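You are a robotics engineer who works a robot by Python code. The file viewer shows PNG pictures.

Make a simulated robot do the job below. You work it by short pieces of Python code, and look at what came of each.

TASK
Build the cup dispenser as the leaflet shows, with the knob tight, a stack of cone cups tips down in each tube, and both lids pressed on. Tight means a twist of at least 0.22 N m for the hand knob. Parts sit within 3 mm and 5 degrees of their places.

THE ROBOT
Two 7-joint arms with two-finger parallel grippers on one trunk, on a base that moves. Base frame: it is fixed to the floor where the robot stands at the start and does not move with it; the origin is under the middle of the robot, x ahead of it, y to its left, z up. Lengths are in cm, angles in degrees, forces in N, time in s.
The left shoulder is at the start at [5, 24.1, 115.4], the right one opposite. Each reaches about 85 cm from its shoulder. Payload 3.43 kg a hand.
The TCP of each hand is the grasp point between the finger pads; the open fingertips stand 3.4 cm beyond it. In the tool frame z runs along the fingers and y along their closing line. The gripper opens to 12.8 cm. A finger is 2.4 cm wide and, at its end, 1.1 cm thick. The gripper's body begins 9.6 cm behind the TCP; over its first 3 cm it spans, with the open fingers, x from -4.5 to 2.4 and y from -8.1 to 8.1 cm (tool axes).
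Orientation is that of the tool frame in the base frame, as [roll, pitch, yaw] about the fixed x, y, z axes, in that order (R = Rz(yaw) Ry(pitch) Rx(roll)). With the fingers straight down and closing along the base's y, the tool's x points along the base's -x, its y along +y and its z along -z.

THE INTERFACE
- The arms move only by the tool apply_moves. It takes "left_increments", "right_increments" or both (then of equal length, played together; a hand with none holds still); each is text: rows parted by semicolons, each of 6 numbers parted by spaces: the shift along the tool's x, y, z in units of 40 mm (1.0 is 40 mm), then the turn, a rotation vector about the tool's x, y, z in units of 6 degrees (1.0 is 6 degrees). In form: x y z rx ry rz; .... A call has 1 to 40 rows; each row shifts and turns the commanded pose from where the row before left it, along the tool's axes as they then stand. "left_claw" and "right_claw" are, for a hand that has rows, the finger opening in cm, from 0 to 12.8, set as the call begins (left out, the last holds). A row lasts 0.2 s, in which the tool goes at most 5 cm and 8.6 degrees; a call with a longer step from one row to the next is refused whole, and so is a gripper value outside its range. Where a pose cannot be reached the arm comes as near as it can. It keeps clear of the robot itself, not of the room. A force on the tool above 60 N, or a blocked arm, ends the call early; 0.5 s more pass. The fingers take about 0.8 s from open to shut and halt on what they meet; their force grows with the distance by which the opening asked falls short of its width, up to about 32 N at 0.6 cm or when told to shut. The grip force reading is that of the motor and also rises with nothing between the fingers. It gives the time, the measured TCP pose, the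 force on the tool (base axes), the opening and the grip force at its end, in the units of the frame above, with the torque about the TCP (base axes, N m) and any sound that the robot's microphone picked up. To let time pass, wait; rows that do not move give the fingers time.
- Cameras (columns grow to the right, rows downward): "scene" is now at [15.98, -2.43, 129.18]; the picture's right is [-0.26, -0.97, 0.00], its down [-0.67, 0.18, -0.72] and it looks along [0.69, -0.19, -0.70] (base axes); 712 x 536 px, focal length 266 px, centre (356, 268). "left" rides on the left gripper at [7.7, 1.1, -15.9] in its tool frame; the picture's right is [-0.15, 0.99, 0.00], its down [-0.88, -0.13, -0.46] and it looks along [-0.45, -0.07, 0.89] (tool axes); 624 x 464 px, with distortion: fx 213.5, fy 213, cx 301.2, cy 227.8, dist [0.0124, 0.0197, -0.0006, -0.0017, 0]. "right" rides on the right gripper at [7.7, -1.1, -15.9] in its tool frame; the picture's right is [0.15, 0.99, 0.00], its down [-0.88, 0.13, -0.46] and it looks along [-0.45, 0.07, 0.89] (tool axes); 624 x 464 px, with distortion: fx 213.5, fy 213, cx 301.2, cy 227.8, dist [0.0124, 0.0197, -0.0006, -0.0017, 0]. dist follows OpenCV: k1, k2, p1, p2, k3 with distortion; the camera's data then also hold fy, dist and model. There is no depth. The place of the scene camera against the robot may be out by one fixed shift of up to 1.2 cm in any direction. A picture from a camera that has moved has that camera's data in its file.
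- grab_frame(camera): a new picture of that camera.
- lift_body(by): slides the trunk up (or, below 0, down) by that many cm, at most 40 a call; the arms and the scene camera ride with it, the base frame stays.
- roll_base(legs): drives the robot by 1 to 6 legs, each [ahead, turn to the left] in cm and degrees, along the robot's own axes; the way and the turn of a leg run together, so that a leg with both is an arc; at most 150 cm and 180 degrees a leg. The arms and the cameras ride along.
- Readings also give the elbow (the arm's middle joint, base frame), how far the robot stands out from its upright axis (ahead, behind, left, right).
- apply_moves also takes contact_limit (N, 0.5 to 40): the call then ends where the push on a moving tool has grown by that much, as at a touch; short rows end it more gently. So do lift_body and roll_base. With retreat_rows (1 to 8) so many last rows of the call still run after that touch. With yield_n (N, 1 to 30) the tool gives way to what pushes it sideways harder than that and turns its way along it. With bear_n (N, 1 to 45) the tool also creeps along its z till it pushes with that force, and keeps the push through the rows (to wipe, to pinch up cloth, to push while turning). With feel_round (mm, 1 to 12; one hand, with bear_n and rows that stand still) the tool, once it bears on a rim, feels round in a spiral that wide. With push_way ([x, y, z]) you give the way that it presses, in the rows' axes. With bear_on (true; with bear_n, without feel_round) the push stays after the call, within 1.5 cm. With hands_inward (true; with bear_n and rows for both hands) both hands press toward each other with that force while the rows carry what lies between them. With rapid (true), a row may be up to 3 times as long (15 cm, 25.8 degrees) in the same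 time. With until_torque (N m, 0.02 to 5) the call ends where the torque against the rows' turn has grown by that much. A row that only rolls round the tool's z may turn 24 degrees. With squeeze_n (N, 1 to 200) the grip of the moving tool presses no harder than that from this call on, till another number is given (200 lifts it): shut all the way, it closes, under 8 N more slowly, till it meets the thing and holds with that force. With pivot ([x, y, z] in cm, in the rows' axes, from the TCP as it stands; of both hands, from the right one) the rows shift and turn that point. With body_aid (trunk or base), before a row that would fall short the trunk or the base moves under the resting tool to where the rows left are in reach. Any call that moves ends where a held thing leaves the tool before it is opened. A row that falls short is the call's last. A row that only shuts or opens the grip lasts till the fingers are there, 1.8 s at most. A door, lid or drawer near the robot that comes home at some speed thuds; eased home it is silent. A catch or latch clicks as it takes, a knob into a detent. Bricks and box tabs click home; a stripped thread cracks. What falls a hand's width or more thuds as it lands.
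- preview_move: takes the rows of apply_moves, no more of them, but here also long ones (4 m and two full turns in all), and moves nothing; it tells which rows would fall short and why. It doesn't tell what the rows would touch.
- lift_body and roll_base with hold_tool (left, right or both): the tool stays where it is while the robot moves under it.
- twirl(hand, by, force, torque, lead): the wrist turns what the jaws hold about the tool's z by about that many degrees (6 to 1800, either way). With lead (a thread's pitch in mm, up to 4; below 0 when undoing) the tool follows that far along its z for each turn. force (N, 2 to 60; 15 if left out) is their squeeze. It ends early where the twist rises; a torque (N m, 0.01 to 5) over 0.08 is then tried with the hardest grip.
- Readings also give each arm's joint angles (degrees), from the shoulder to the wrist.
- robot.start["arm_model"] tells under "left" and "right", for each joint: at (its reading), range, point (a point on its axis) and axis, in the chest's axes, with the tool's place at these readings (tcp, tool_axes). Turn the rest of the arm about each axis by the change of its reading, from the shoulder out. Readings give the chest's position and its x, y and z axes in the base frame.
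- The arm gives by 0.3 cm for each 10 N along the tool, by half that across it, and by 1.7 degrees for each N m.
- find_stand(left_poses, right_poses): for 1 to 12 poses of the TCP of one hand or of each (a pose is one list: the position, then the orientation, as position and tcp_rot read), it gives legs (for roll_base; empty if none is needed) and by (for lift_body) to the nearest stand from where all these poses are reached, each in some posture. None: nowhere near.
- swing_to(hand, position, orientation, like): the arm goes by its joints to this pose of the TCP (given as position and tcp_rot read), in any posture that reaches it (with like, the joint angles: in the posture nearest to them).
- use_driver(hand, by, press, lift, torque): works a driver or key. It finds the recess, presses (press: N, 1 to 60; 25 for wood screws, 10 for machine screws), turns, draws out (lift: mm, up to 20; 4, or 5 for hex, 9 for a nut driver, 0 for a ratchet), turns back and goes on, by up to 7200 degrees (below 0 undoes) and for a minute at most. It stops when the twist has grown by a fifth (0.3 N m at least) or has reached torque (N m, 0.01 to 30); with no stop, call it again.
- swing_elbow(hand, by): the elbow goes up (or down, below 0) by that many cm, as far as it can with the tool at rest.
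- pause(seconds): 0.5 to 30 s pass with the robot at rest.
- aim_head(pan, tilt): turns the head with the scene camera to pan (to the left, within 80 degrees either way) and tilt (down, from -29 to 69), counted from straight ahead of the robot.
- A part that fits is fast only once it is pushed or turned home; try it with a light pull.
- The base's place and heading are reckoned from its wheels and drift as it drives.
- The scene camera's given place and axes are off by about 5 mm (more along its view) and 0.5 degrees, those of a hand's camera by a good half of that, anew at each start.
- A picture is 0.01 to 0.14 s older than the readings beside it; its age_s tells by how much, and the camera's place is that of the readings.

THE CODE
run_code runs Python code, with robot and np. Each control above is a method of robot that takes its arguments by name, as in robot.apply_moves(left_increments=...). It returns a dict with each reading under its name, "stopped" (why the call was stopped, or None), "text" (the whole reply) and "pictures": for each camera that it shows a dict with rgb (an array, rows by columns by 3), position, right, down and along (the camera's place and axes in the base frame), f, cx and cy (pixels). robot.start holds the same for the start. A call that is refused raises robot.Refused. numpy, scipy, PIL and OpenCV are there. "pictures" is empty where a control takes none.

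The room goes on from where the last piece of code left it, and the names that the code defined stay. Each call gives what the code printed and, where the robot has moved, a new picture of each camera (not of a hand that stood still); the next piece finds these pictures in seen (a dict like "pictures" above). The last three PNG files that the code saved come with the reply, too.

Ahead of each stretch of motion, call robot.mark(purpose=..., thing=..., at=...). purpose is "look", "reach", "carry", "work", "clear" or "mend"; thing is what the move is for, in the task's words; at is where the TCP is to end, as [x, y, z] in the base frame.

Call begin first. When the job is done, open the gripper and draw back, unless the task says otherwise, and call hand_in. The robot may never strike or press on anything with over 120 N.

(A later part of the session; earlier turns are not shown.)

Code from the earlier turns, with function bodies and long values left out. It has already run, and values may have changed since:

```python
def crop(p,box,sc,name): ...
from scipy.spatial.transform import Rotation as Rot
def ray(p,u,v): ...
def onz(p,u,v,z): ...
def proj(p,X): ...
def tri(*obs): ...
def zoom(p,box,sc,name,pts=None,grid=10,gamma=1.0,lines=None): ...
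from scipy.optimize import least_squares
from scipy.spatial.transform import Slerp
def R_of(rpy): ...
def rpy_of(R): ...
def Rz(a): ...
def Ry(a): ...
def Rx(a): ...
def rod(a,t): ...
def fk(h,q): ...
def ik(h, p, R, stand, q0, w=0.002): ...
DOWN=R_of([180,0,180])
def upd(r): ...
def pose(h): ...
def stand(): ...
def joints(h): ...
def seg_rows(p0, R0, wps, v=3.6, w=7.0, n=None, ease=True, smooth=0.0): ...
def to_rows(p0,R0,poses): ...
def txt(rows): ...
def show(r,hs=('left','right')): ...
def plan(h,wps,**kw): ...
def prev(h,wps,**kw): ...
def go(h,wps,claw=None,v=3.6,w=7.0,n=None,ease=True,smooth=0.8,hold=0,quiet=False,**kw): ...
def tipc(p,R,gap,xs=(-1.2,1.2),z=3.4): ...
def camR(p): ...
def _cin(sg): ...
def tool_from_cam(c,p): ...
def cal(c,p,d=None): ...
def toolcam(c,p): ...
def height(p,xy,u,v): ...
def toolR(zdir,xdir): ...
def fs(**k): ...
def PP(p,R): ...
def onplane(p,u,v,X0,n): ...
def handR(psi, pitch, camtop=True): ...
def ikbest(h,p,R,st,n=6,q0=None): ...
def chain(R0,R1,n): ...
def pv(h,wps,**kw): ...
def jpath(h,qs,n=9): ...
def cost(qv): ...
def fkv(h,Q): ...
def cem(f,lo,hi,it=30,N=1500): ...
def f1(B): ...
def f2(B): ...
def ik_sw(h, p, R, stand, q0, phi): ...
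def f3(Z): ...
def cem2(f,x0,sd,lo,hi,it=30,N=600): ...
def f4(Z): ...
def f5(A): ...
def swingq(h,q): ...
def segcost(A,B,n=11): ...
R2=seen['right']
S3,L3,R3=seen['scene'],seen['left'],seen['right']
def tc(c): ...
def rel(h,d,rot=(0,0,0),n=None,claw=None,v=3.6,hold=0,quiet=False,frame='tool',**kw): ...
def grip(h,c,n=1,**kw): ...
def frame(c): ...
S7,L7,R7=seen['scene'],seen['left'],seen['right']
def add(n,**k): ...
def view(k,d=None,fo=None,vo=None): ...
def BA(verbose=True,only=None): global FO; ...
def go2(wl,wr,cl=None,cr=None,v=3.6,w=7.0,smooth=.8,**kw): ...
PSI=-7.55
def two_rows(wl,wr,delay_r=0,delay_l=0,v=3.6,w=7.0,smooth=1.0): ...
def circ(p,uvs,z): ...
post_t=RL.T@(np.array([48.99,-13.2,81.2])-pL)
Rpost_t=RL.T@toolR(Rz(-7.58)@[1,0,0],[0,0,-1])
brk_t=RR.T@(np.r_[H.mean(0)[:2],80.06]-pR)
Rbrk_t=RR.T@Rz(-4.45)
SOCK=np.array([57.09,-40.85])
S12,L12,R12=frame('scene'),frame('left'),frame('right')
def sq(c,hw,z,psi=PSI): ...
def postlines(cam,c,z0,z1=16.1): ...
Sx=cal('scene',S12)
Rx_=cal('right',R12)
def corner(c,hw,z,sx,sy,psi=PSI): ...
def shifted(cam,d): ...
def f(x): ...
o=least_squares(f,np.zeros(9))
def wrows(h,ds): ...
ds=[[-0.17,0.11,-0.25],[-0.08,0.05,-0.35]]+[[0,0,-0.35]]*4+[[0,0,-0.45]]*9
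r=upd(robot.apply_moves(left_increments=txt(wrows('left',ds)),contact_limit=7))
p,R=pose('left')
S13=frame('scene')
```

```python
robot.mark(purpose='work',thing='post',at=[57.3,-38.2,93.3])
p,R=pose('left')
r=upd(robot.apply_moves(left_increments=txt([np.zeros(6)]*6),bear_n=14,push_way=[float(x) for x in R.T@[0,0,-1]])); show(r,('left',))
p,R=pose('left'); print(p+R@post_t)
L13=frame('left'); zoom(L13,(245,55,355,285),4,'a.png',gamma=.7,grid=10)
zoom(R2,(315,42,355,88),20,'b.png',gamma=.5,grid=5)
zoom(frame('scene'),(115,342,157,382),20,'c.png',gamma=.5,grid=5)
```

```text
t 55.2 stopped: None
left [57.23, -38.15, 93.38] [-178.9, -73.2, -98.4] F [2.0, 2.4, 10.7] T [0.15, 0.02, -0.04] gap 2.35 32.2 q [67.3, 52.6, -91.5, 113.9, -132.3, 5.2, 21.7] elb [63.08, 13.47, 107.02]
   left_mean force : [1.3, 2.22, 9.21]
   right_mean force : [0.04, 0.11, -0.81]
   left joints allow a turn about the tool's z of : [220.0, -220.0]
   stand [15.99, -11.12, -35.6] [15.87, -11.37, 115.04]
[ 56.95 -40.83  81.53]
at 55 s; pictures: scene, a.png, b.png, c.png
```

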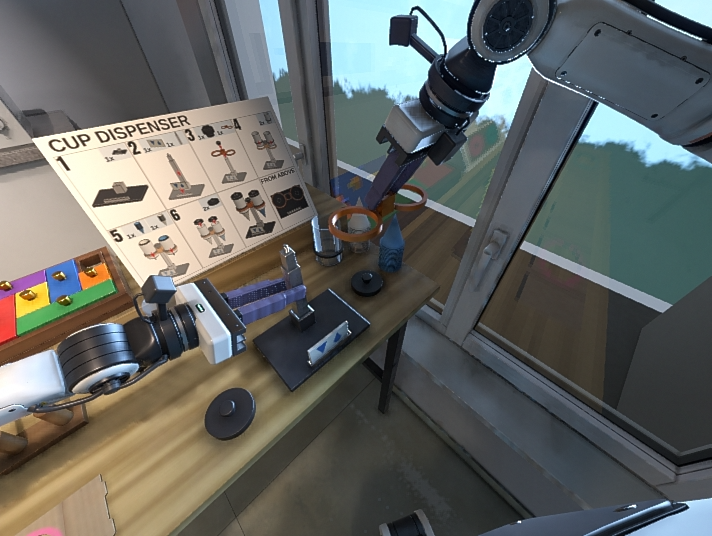

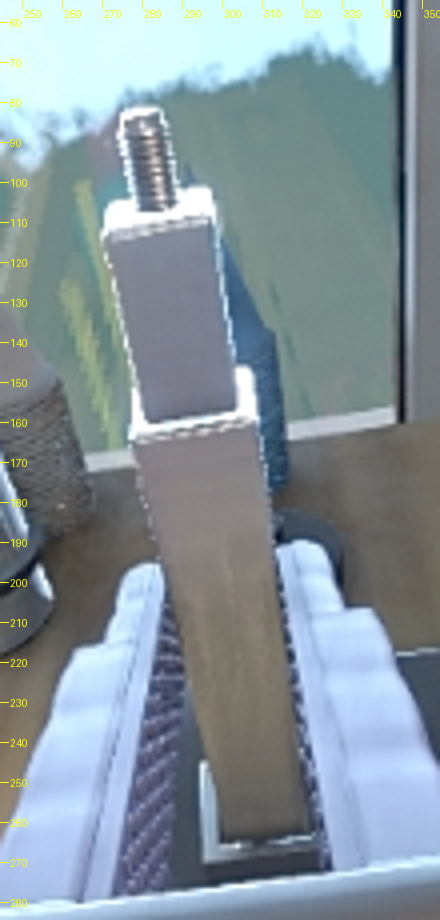

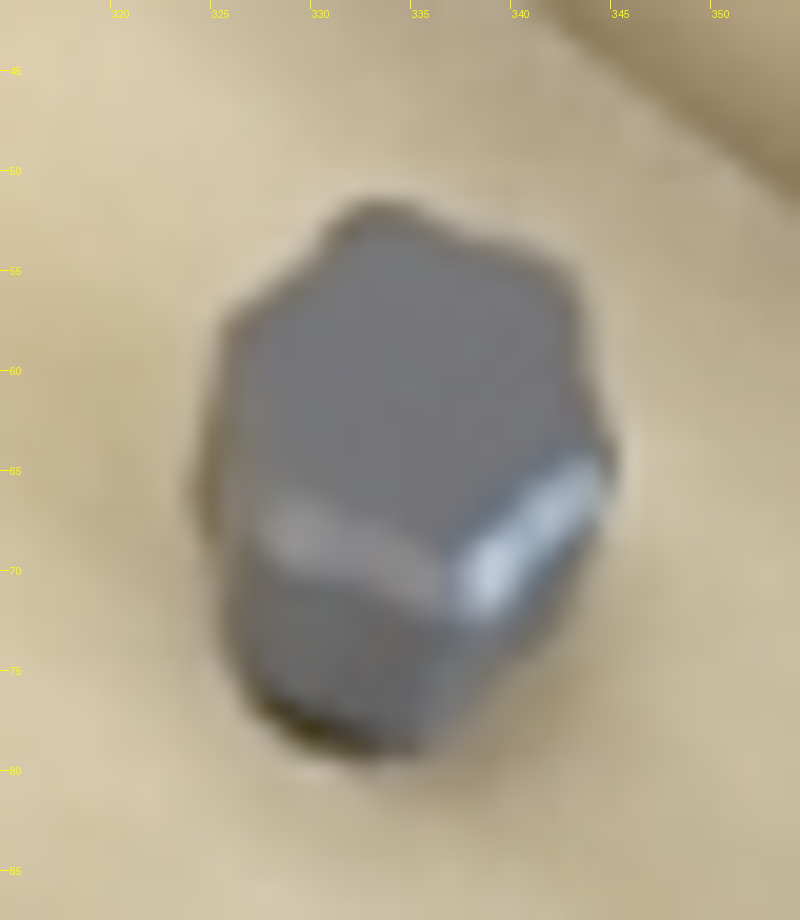

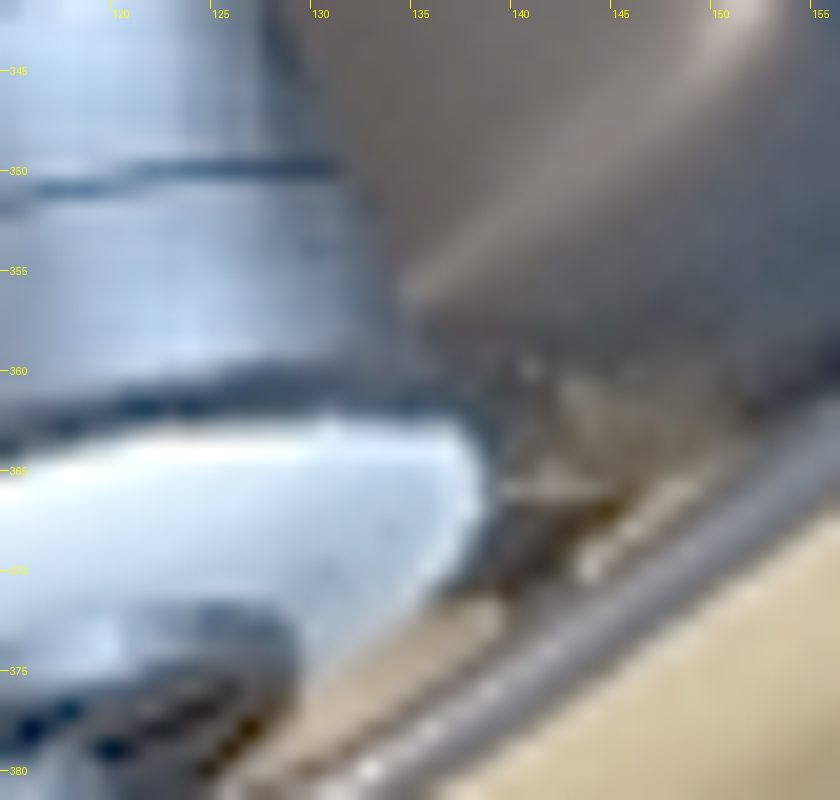

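```python
C=view('R2'); Pk=np.array([onz(C,u,v,82.6) for u,v in[(333.5,51.8),(342.8,55.5),(345.3,65),(338,72),(328,68.5),(325.5,58)]]); ck=Pk.mean(0); print(ck,np.linalg.norm(Pk-ck,axis=1),np.degrees(np.arctan2((Pk-ck)[:,1],(Pk-ck)[:,0])))
zoom(S7,(0,280,240,490),5,'a.png',gamma=.6,grid=10)
zoom(S3,(0,230,240,370),5,'b.png',gamma=.7,grid=10)
print('straw holder tops',onz(C,274.7,16.5,85),onz(C,277,44,80.8),onz(C,250.5,25,80.8))
print('tubeL',circ(C,[(356.3,101),(362,113),(374,119),(386,113),(357.5,92)],80.1))
# size of the box on the hand's -x side, from two scene pictures
def ontool(cam,h_pose,u,v,axis,val):
    p,R=h_pose; n=R[:,axis]; return R.T@(onplane(cam,u,v,p+n*val,n)-p)
zoom(S12,(0,220,260,400),5,'c.png',gamma=.6,grid=10)
```

```text
[ 75.13 -15.22  82.6 ] [1.81 1.79 1.85 1.86 1.87 1.91] [  38.27  -21.36  -78.46 -139.56  159.31   98.79]
straw holder tops [74.5  -3.57 85.  ] [74.13 -3.95 80.8 ] [74.68  1.66 80.8 ]
tubeL (array([ 74.19, -24.69]), 3.46, 0.12)
at 55 s; pictures: a.png, b.png, c.png
```

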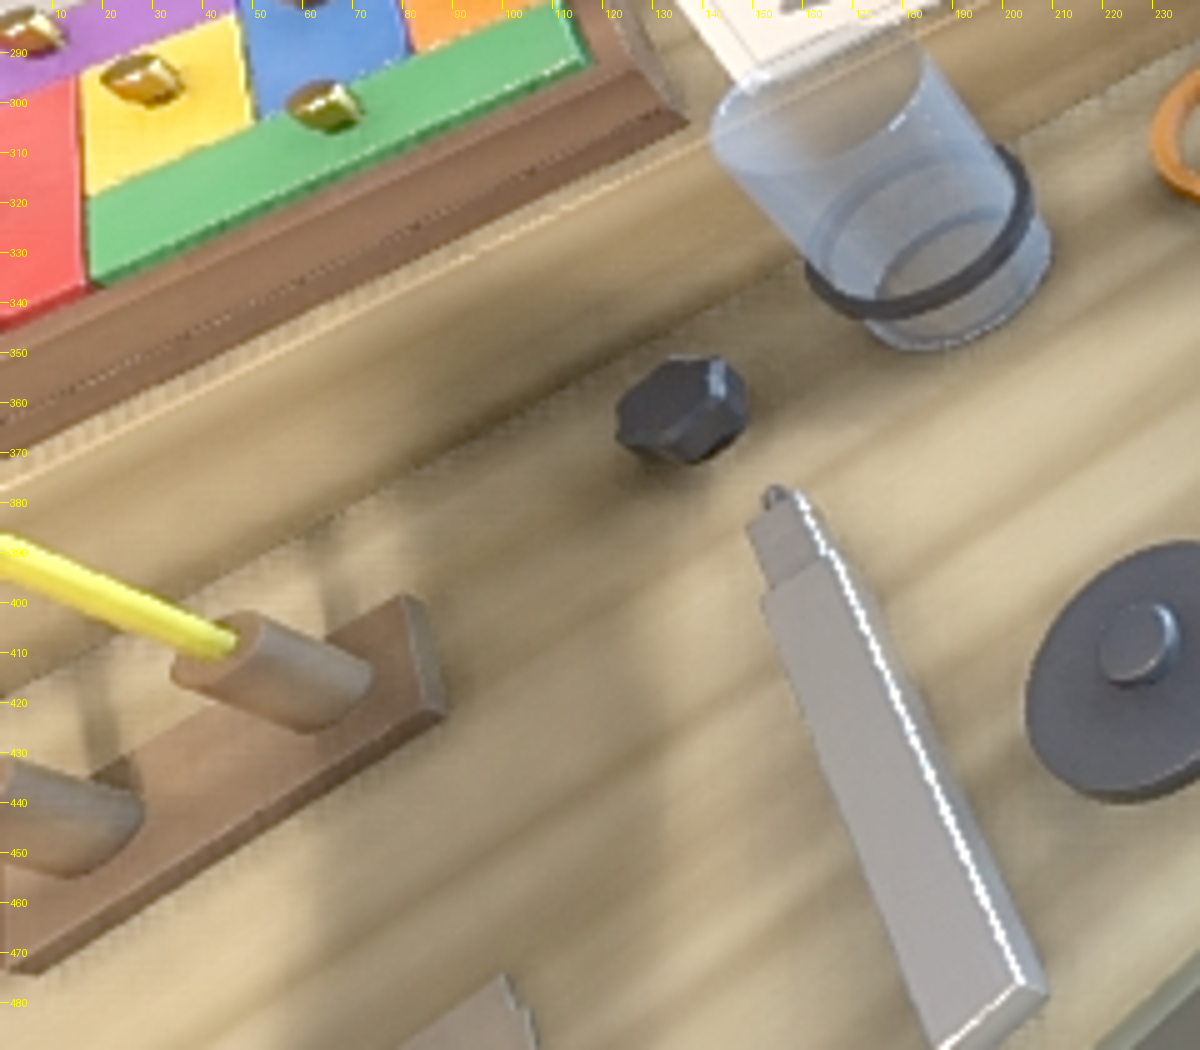

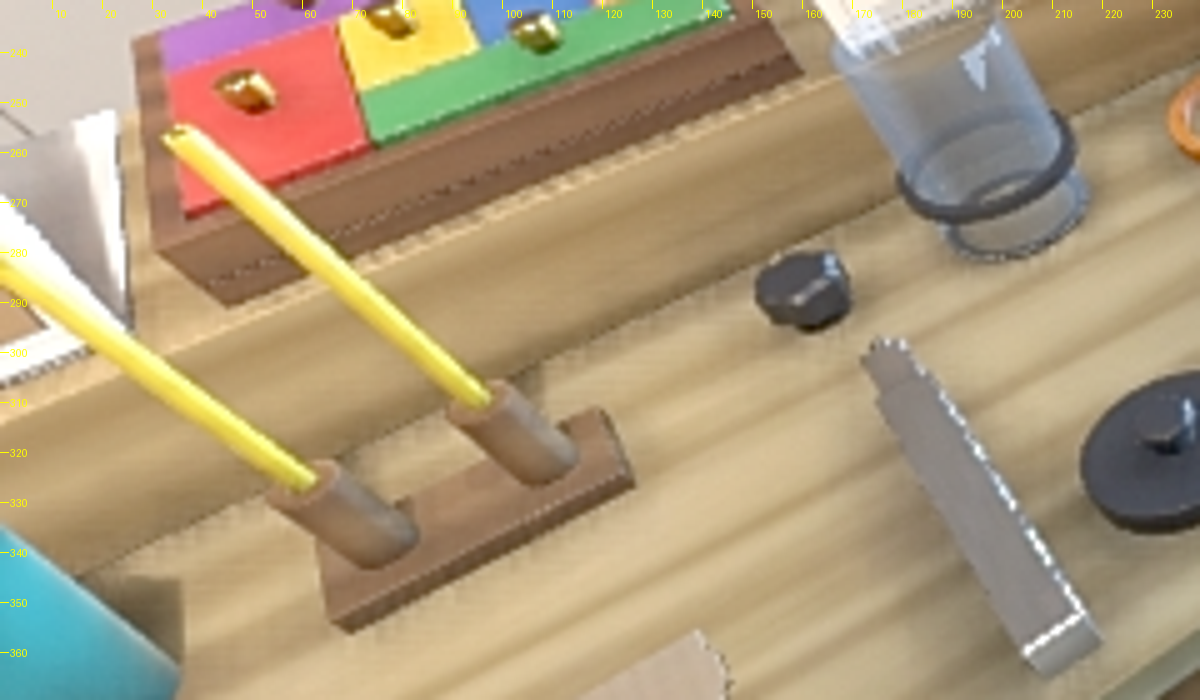

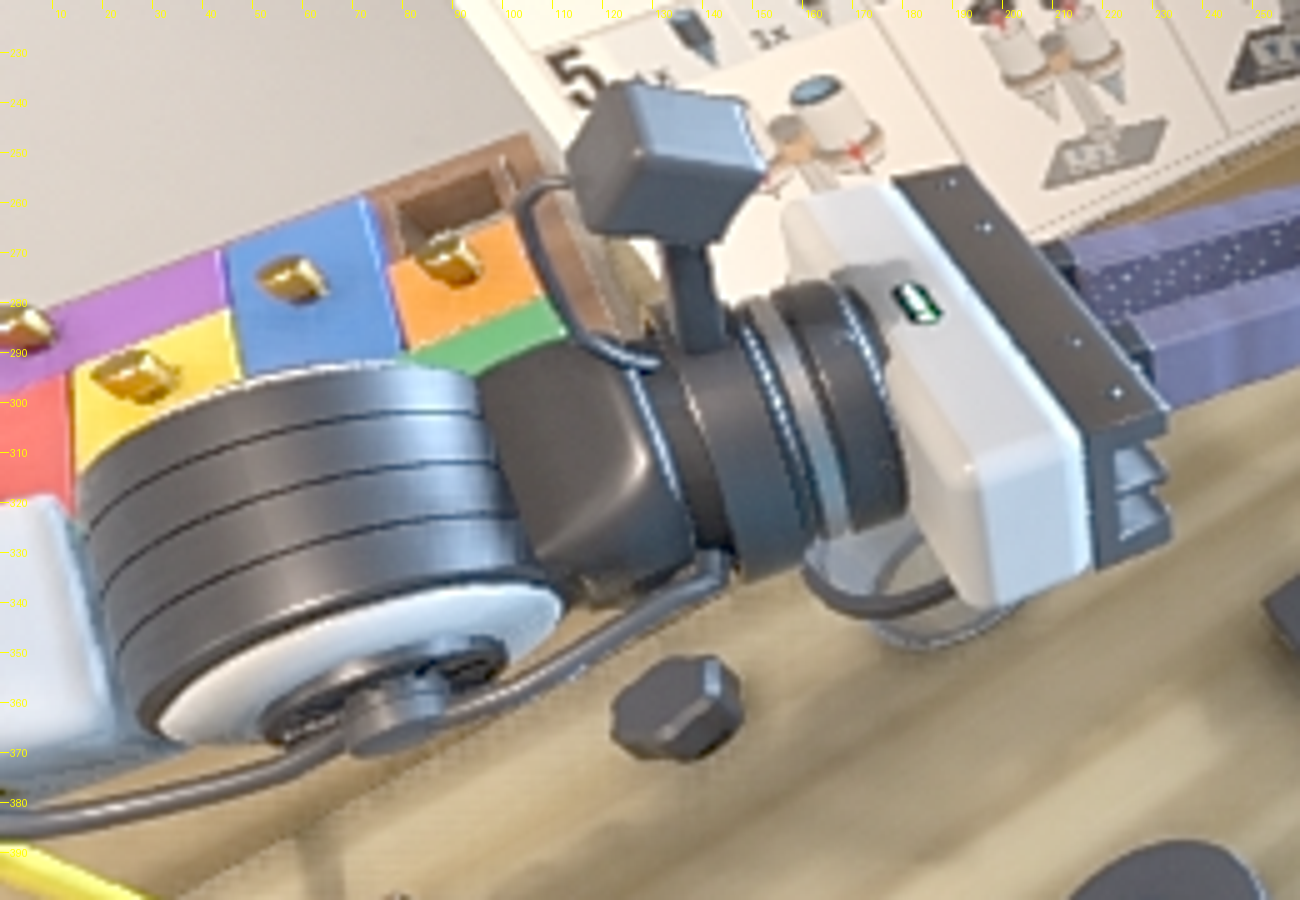

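```python
robot.mark(purpose='clear',thing='post',at=[58,-32,96])
r=grip('left',5.2)
p,R=pose('left'); pr_,Rr_=pose('right')
RK=Rz(-21)@DOWN
sl=Slerp([0,1],Rot.from_matrix([R,RK])); print(np.degrees(Rot.from_matrix(R.T@RK).magnitude()))
wl=[(p+R@[0,0,-5.5]+[0,0,1],R),([60,-24,101],sl(.4).as_matrix()),([67,-18,101],sl(.85).as_matrix()),([73.5,-15.8,98],RK),([75.0,-15.2,92],RK)]
for a,B in seg_rows(p,R,wl,smooth=1)[::2]: print(a.round(1),(a+B@[10.6,1,-17]).round(1),(a+B@[0,8.1,-11]).round(1),(a+B@[0,-8.1,-11]).round(1),(a+B@[0,0,-24]).round(1))
Rh=Rz(PSI)@Rbrk_t.T; tH=np.r_[SOCK,103.3]-Rh@brk_t; print(tH,rpy_of(Rh))
wr=[([53,-48,109],Rh),(tH,Rh)]
a,b=two_rows(wl,wr,delay_r=9)
t=robot.preview_move(left_increments=txt(a),right_increments=txt(b))['text']; print(len(a),t)
```

```text
t 56.8 stopped: None
left [57.24, -38.18, 93.41] [-179.1, -73.1, -98.2] F [0.1, -0.9, 0.2] T [-0.02, 0.0, -0.01] gap 5.17 0.1 q [67.3, 52.6, -91.4, 114.1, -132.0, 5.4, 21.5] elb [62.87, 13.26, 107.05]
   left_mean force : [-0.24, -0.16, -0.75]
   right_mean force : [-0.03, -0.03, -0.54]
   left joints allow a turn about the tool's z of : [220.0, -220.0]
   stand [15.99, -11.12, -35.6] [15.98, -11.5, 115.14]
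120.3285299791888
[ 57.4 -37.1  94. ] [ 58.  -23.9 109. ] [ 50.7 -25.6  97.1] [ 66.7 -27.7  97.2] [ 60.3 -14.3 100.9]
[ 58.  -32.7  96.2] [ 58.7 -19.7 111.5] [ 51.6 -21.   99.4] [ 67.6 -23.7  99.9] [ 61.5 -10.1 103.7]
[ 58.6 -29.9  97.7] [ 59.2 -18.4 114.1] [ 53.9 -17.6 101.1] [ 68.9 -23.  103.4] [ 64.7  -8.9 107.7]
[ 59.2 -27.4  99.1] [ 59.2 -17.4 116.5] [ 56.1 -14.7 103. ] [ 69.6 -22.8 106.8] [ 67.1  -8.6 111.7]
[ 59.8 -24.9 100.5] [ 59.  -16.3 118.6] [ 58.3 -12.1 105.1] [ 69.6 -22.8 109.8] [ 68.8  -8.7 115.8]
[ 61.2 -23.  101. ] [ 59.1 -15.7 119.6] [ 61.1 -10.5 106.6] [ 69.7 -23.3 111.7] [ 70.4  -9.8 118.8]
[ 62.9 -21.5 101. ] [ 59.4 -15.3 119.8] [ 64.1  -9.7 107.7] [ 69.6 -24.1 112.6] [ 71.5 -11.4 121. ]
[ 64.7 -20.  101. ] [ 59.6 -14.6 119.6] [ 66.8  -9.1 108.9] [ 69.1 -24.5 113.1] [ 71.8 -13.  122.8]
[ 66.5 -18.5 100.9] [ 59.7 -13.6 119.2] [ 69.3  -8.7 110.1] [ 68.3 -24.6 113. ] [ 71.5 -14.5 124.1]
[ 70.3 -16.9  99.5] [ 61.8 -12.2 117.1] [ 73.2  -8.4 109.8] [ 69.3 -24.1 111.1] [ 72.4 -15.4 123.3]
[ 74.  -15.6  95.6] [ 64.5 -10.9 112.6] [ 76.9  -8.  106.6] [ 71.1 -23.2 106.6] [ 74.  -15.6 119.6]
[ 75.  -15.2  92. ] [ 65.5 -10.5 109. ] [ 77.9  -7.6 103. ] [ 72.1 -22.8 103. ] [ 75.  -15.2 116. ]
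[ 56.14 -40.72 108.24] [-179.91  -30.04   -7.42]
23 every row is in reach
at 57 s; pictures: scene, left
```

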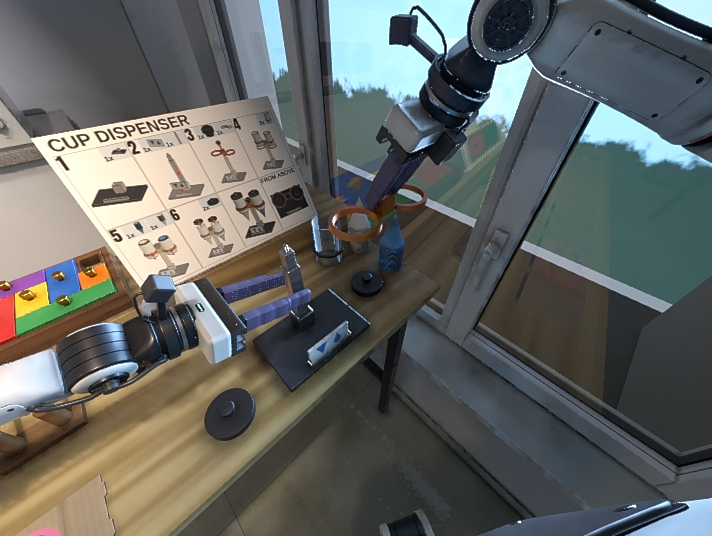

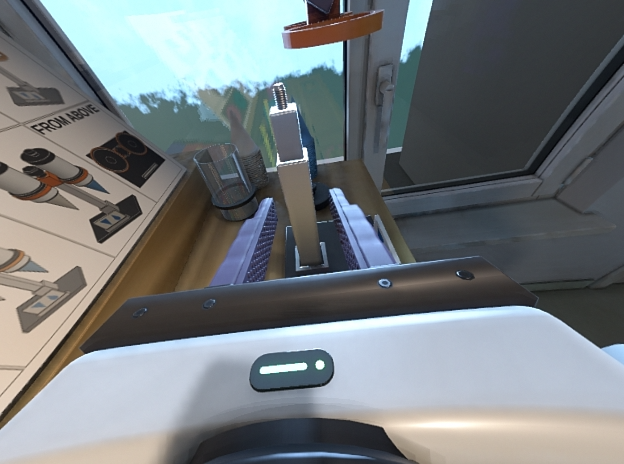

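```python
robot.mark(purpose='carry',thing='ring bracket',at=[float(x) for x in tH-[0,0,5.7]])
r=upd(robot.apply_moves(left_increments=txt(a),right_increments=txt(b))); show(r)
S14,L14,R14=frame('scene'),frame('left'),frame('right')
zoom(R14,(265,180,335,260),14,'a.png',gamma=.6,grid=5)
zoom(S14,(225,180,335,340),8,'b.png',gamma=.6,grid=5)
zoom(L14,(260,150,340,240),11,'c.png',gamma=.5,grid=5)
```

```text
t 62.5 stopped: None
left [75.06, -15.09, 91.38] [179.6, -0.4, 159.2] F [-0.1, 0.2, 0.0] T [0.0, -0.01, -0.02] gap 5.17 0.1 q [82.2, 52.8, -79.6, 90.2, -94.5, 94.7, -128.4] elb [63.99, 12.67, 113.05]
right [56.33, -40.66, 108.34] [-179.9, -30.2, -7.4] F [0.2, 0.0, -0.7] T [0.0, 0.01, 0.0] gap 3.21 32.3 q [101.9, 23.5, -79.0, 103.0, 80.4, -84.2, -127.4] elb [23.09, -59.3, 122.0]
   left joints allow a turn about the tool's z of : [40.0, -300.0]
   right joints allow a turn about the tool's z of : [310.0, -40.0]
   stand [15.99, -11.12, -35.6] [15.99, -11.42, 115.48]
at 63 s; pictures: scene, right, left, a.png, b.png, c.png
```

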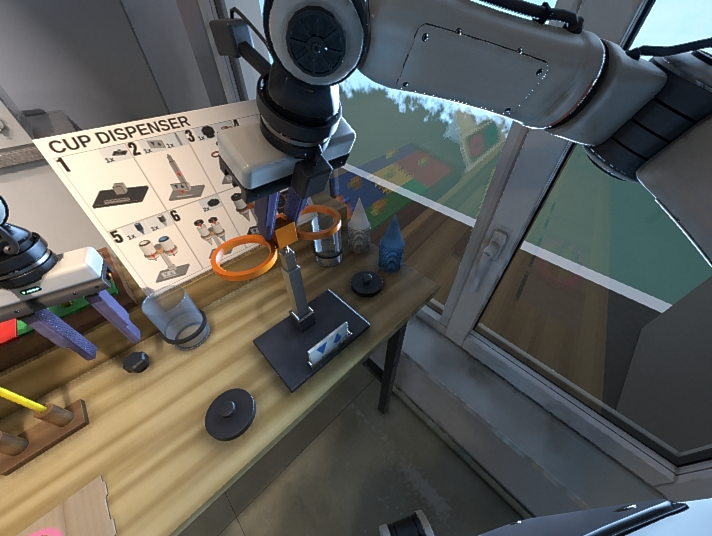

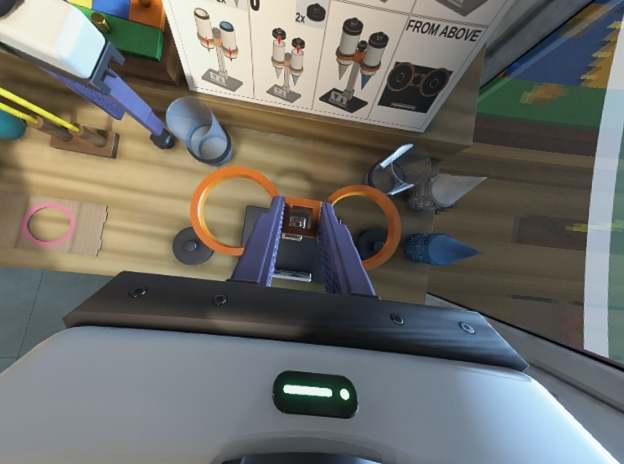

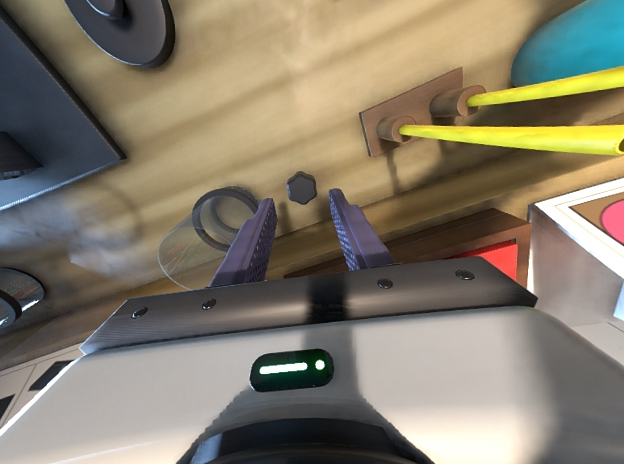

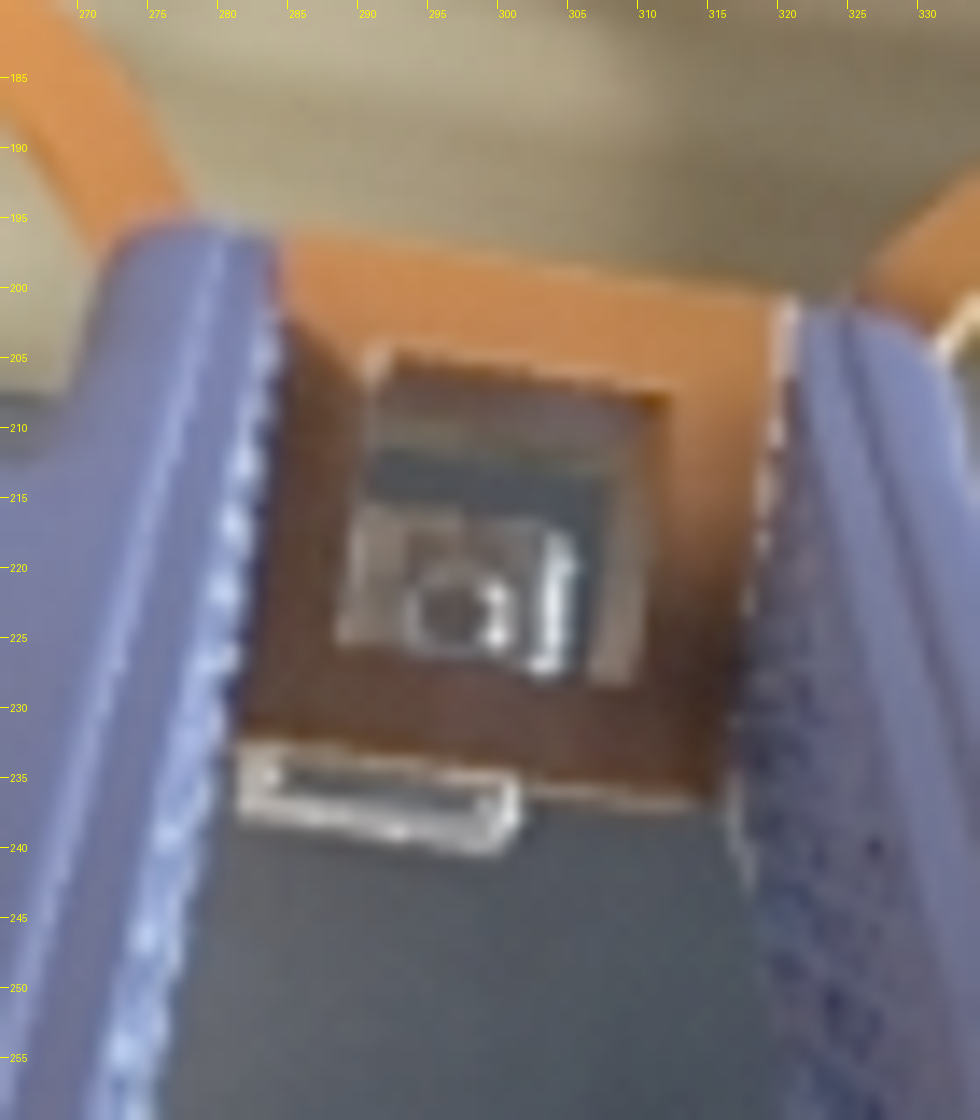

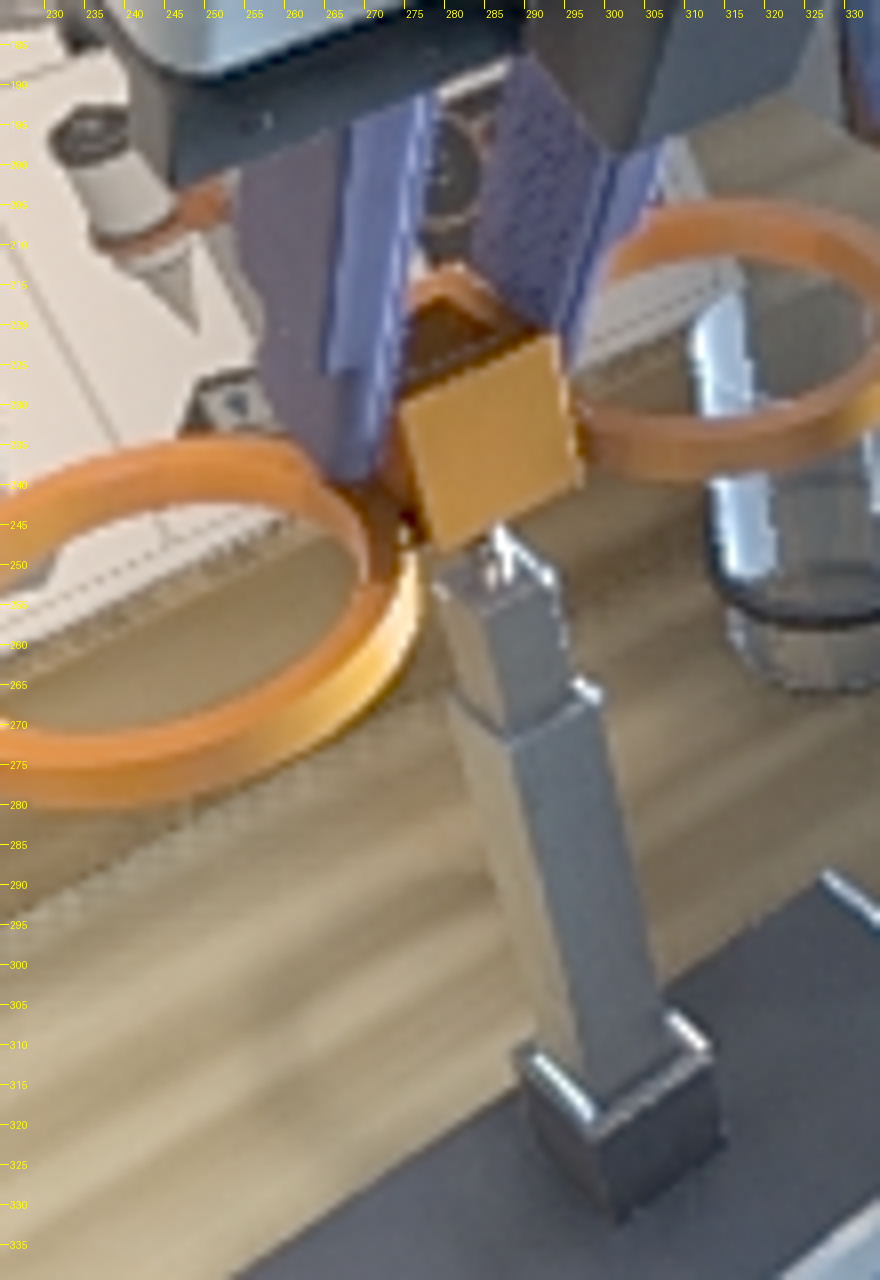

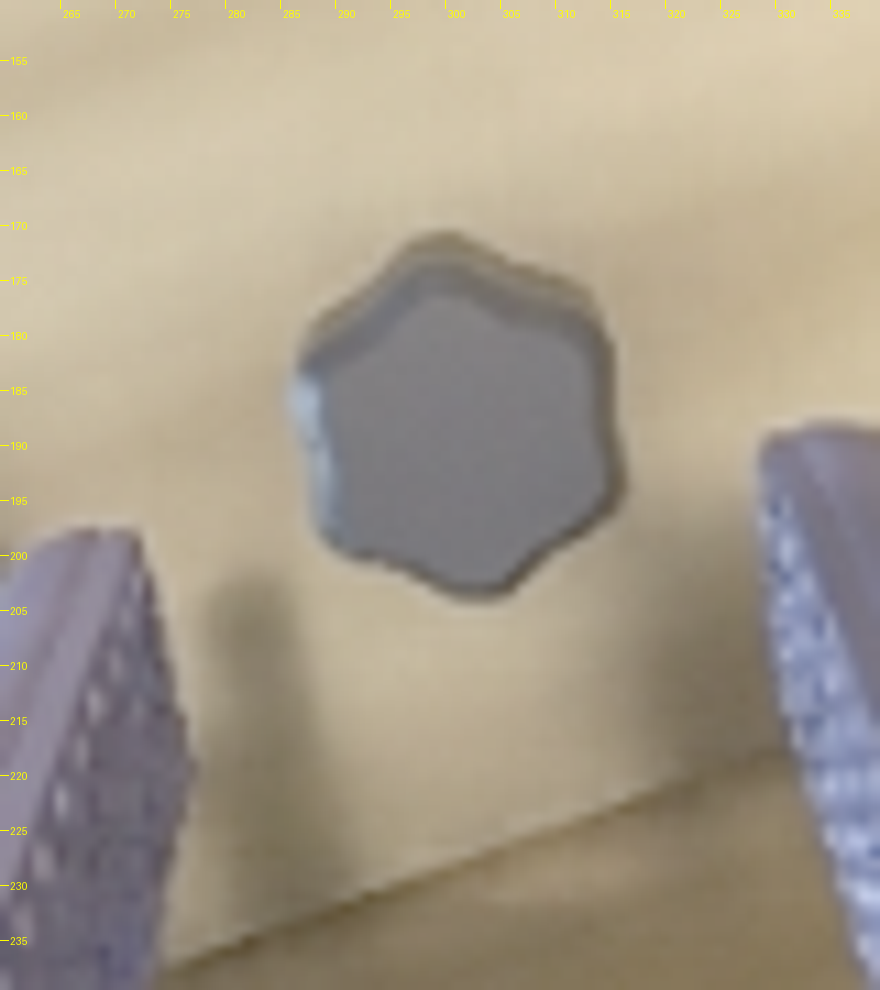

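```python
Rc=cal('right',R14); pc,Rcam=tool_from_cam('right',R14); print(pc,rpy_of(Rcam),pc+Rcam@brk_t)
zb=(pc+Rcam@brk_t)[2]
print('hole top',onz(Rc,300.8,216.4,zb+3.4),'stud',onz(Rc,297.2,222.8,102.2),'tenon far',onz(Rc,297,216.3,100.75),'tenon right',onz(Rc,305.6,222,100.75),'corner',onz(Rc,305.8,217.3,100.75))
print('socket near edge',onz(Rc,281.4,238,85.42),onz(Rc,301,240.6,85.42))
Sx=cal('scene',S14)
print('scene: tenon NL',onz(Sx,285.5,255.6,100.75),'block NL bottom',onz(Sx,279.2,248.5,zb),'block NR bottom',onz(Sx,297.3,240,zb))
T=tc('left'); pl,Rl=tool_from_cam('left',L14); print(pl,rpy_of(Rl))
for zk in(82.4,82.7):
    Pk=np.array([onz(T,u,v,pl[2]-zk) for u,v in[(299.5,173),(314.6,180),(316.5,195),(303,204.3),(289,199),(286,184)]]); ck=Pk.mean(0); print(ck,np.linalg.norm(Pk-ck,axis=1),np.degrees(np.arctan2((Pk-ck)[:,1],(Pk-ck)[:,0])))
print(tri((cal('left',L14),301.3,189.4),(Sx,135.5,360.3),(view('R2'),335,60.5)))
```

```text
[ 56.36 -40.85 108.39] [-179.96  -30.16   -7.31] [ 57.32 -40.98 103.46]
hole top [ 57.32 -40.97 106.86] stud [ 57.09 -40.9  102.2 ] tenon far [ 57.96 -40.96 100.75] tenon right [ 57.29 -41.97 100.75] corner [ 57.85 -41.99 100.75]
socket near edge [ 55.43 -38.84  85.42] [ 54.94 -42.52  85.42]
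scene: tenon NL [ 56.88 -40.66 100.75] block NL bottom [ 56.09 -39.43 103.46] block NR bottom [ 55.5  -42.52 103.46]
[ 75.02 -15.06  91.44] [179.69  -0.49 159.11]
[-0.24 -0.06  9.04] [1.97 1.92 1.95 1.9  1.93 1.93] [   1.89   61.71  119.   -177.52 -119.95  -61.49]
[-0.15 -0.05  8.74] [1.94 1.89 1.92 1.87 1.91 1.91] [   1.89   61.71  119.   -177.52 -119.95  -61.49]
(array([ 75.2 , -15.14,  82.33]), [0.03, 0.26, 0.28])
at 63 s; pictures: none, as the robot has not moved
```

```python
ds=[[-0.15,0,-0.4],[-0.08,0,-0.5],[0,0,-0.5],[0,0,-0.5]]+[[0,0,-0.35]]*4+[[0,0,-0.45]]*7
r=upd(robot.apply_moves(right_increments=txt(wrows('right',ds)),contact_limit=6)); show(r,('right',))
p,R=pose('right'); print(p+R@brk_t)
R15=frame('right'); S15=frame('scene')
zoom(R15,(265,180,335,260),10,'a.png',gamma=.6,grid=5)
zoom(S15,(225,200,345,340),7,'b.png',gamma=.6,grid=5)
```

```text
t 66.0 stopped: stopped in row 15 (right hand): the force on the tool changed by as much as was asked; the commanded pose now lies on the row's line, as far along as the tool got
right [55.87, -40.56, 102.78] [-179.9, -30.2, -7.4] F [-0.9, 0.6, 1.0] T [0.0, -0.05, 0.0] gap 3.21 31.9 q [96.4, 25.1, -82.5, 107.6, 73.9, -80.4, -124.3] elb [22.86, -59.92, 118.83]
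   right joints allow a turn about the tool's z of : [310.0, -50.0]
   stopped in row 15 (right hand) : the force on the tool changed by as much as was asked; the commanded pose now lies on the row's line, as far along as the tool got
   stand [15.99, -11.12, -35.6] [15.98, -11.42, 115.47]
[ 56.84 -40.69  97.85]
at 66 s; pictures: scene, right, a.png, b.png
```

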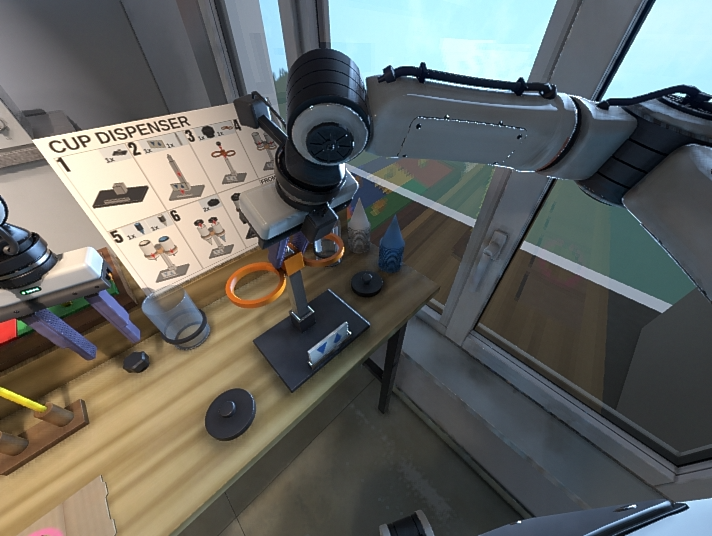

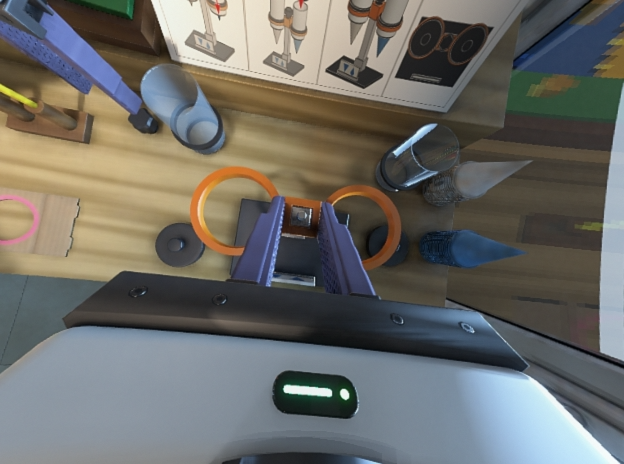

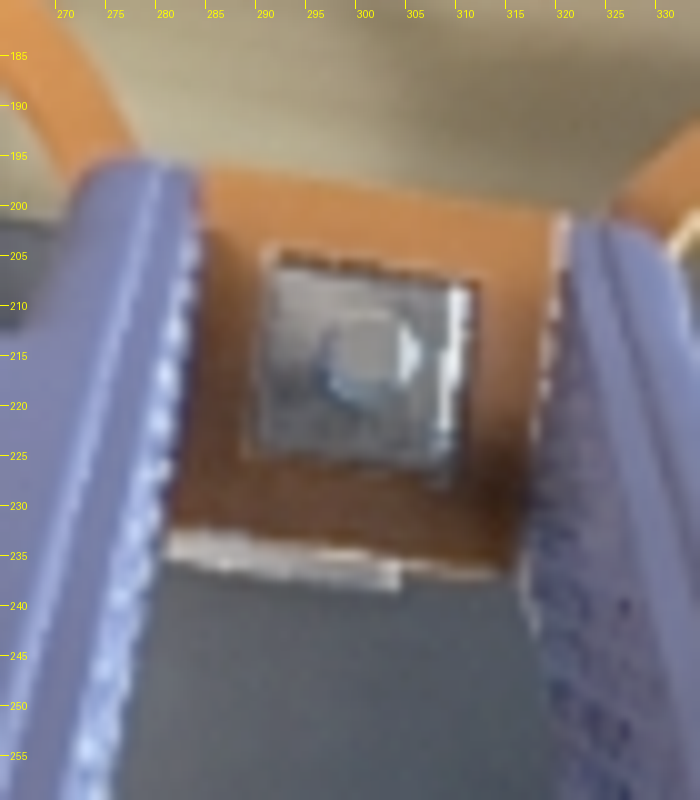

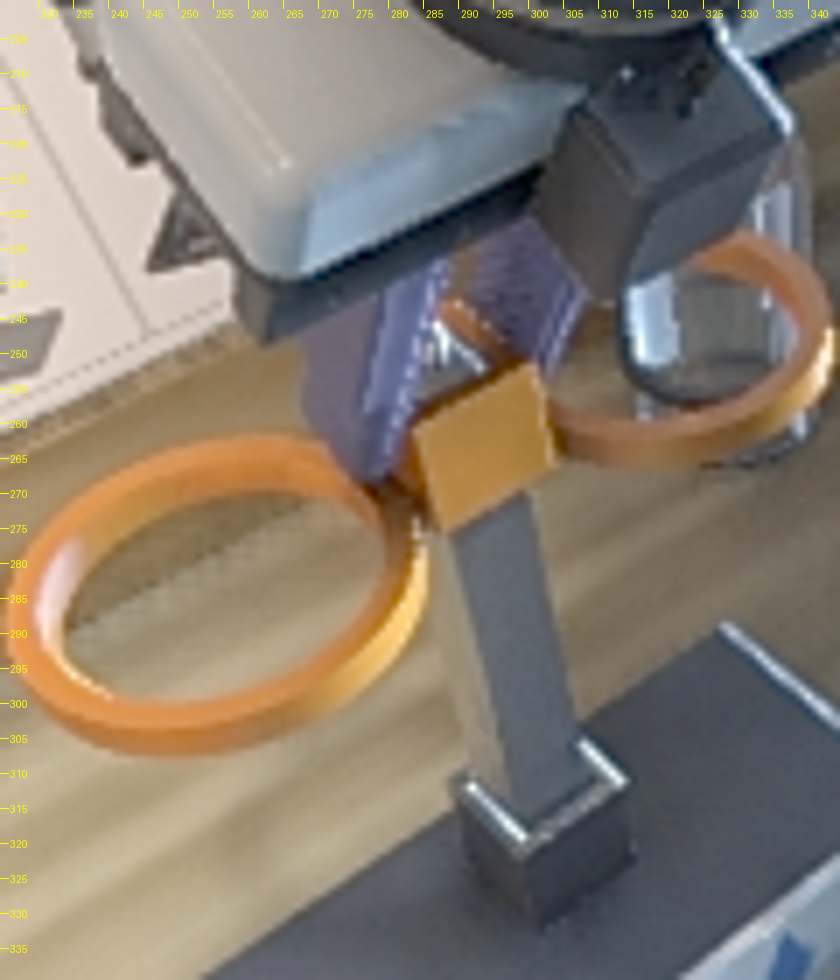

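```python
robot.mark(purpose='work',thing='ring bracket',at=[55.9,-40.6,102.7])
p,R=pose('right')
r=upd(robot.apply_moves(right_increments=txt([np.zeros(6)]*5),bear_n=9,push_way=[float(x) for x in R.T@[0,0,-1]])); show(r,('right',))
p2,R=pose('right'); print(p2+R@brk_t)
if abs(p2[2]-p[2])<0.25:
    robot.mark(purpose='clear',thing='ring bracket',at=[55.5,-40.6,109])
    r=grip('right',5.4)
    pr_,Rr_=pose('right'); p,R=pose('left')
    RT=handR(-15,60)
    wr=[(pr_+[-.5,0,5.5],Rr_),([58,-54,108],handR(-12,60)),([62.5,-60,99],RT)]
    wl=[(p+R@[-0.2,-0.05,3.5],R@Rz(0.8)),(p+R@[-0.2,-0.05,7.2],R@Rz(0.8))]
    a,b=two_rows(wl,wr,v=2.8,smooth=.7)
    t=robot.preview_move(left_increments=txt(a),right_increments=txt(b))['text']; print(len(a),t)
    if 'short' not in t:
        robot.mark(purpose='reach',thing='hand knob',at=[75.2,-15.15,84.2])
        r=upd(robot.apply_moves(left_increments=txt(a),right_increments=txt(b))); show(r)
        L16=frame('left'); zoom(L16,(255,160,345,260),10,'a.png',gamma=.5,grid=5)
```

```text
t 67.2 stopped: None
right [55.86, -40.54, 102.78] [-179.9, -30.4, -7.4] F [0.2, 0.5, 8.3] T [0.0, 0.07, 0.01] gap 3.21 31.9 q [96.3, 25.1, -82.5, 107.7, 73.6, -80.4, -124.2] elb [22.8, -59.95, 118.93]
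   left_mean force : [0.2, 0.03, 0.21]
   right_mean force : [-0.49, -0.21, 7.02]
   right joints allow a turn about the tool's z of : [310.0, -50.0]
   stand [15.99, -11.12, -35.6] [15.89, -11.48, 115.28]
[ 56.84 -40.67  97.85]
t 68.5 stopped: None
right [55.9, -40.58, 102.78] [179.9, -30.3, -7.4] F [-1.3, 0.5, 0.1] T [-0.01, -0.02, 0.04] gap 5.4 0.0 q [96.4, 25.1, -82.5, 107.7, 73.6, -80.4, -124.2] elb [22.88, -59.81, 118.92]
   left_mean force : [0.17, 0.16, -0.26]
   right_mean force : [0.02, -0.25, -0.23]
   right joints allow a turn about the tool's z of : [310.0, -50.0]
   stand [15.99, -11.12, -35.6] [15.94, -11.51, 115.28]
14 every row is in reach
t 71.7 stopped: None
left [75.16, -15.14, 84.24] [179.7, -0.4, 158.6] F [-0.1, 0.0, 0.5] T [-0.01, -0.04, 0.02] gap 5.17 0.2 q [75.2, 51.7, -82.1, 88.0, -98.9, 86.3, -129.8] elb [64.0, 12.51, 110.17]
right [62.53, -60.31, 98.31] [-179.9, -29.3, -15.1] F [0.5, 0.0, 0.4] T [0.01, -0.01, -0.01] gap 5.4 0.0 q [89.7, 27.8, -82.6, 74.1, 74.8, -70.5, -152.8] elb [21.86, -60.85, 115.09]
   left joints allow a turn about the tool's z of : [40.0, -300.0]
   right joints allow a turn about the tool's z of : [360.0, -20.0]
   stand [15.99, -11.12, -35.6] [15.91, -11.49, 115.34]
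at 72 s; pictures: scene, right, left, a.png
```

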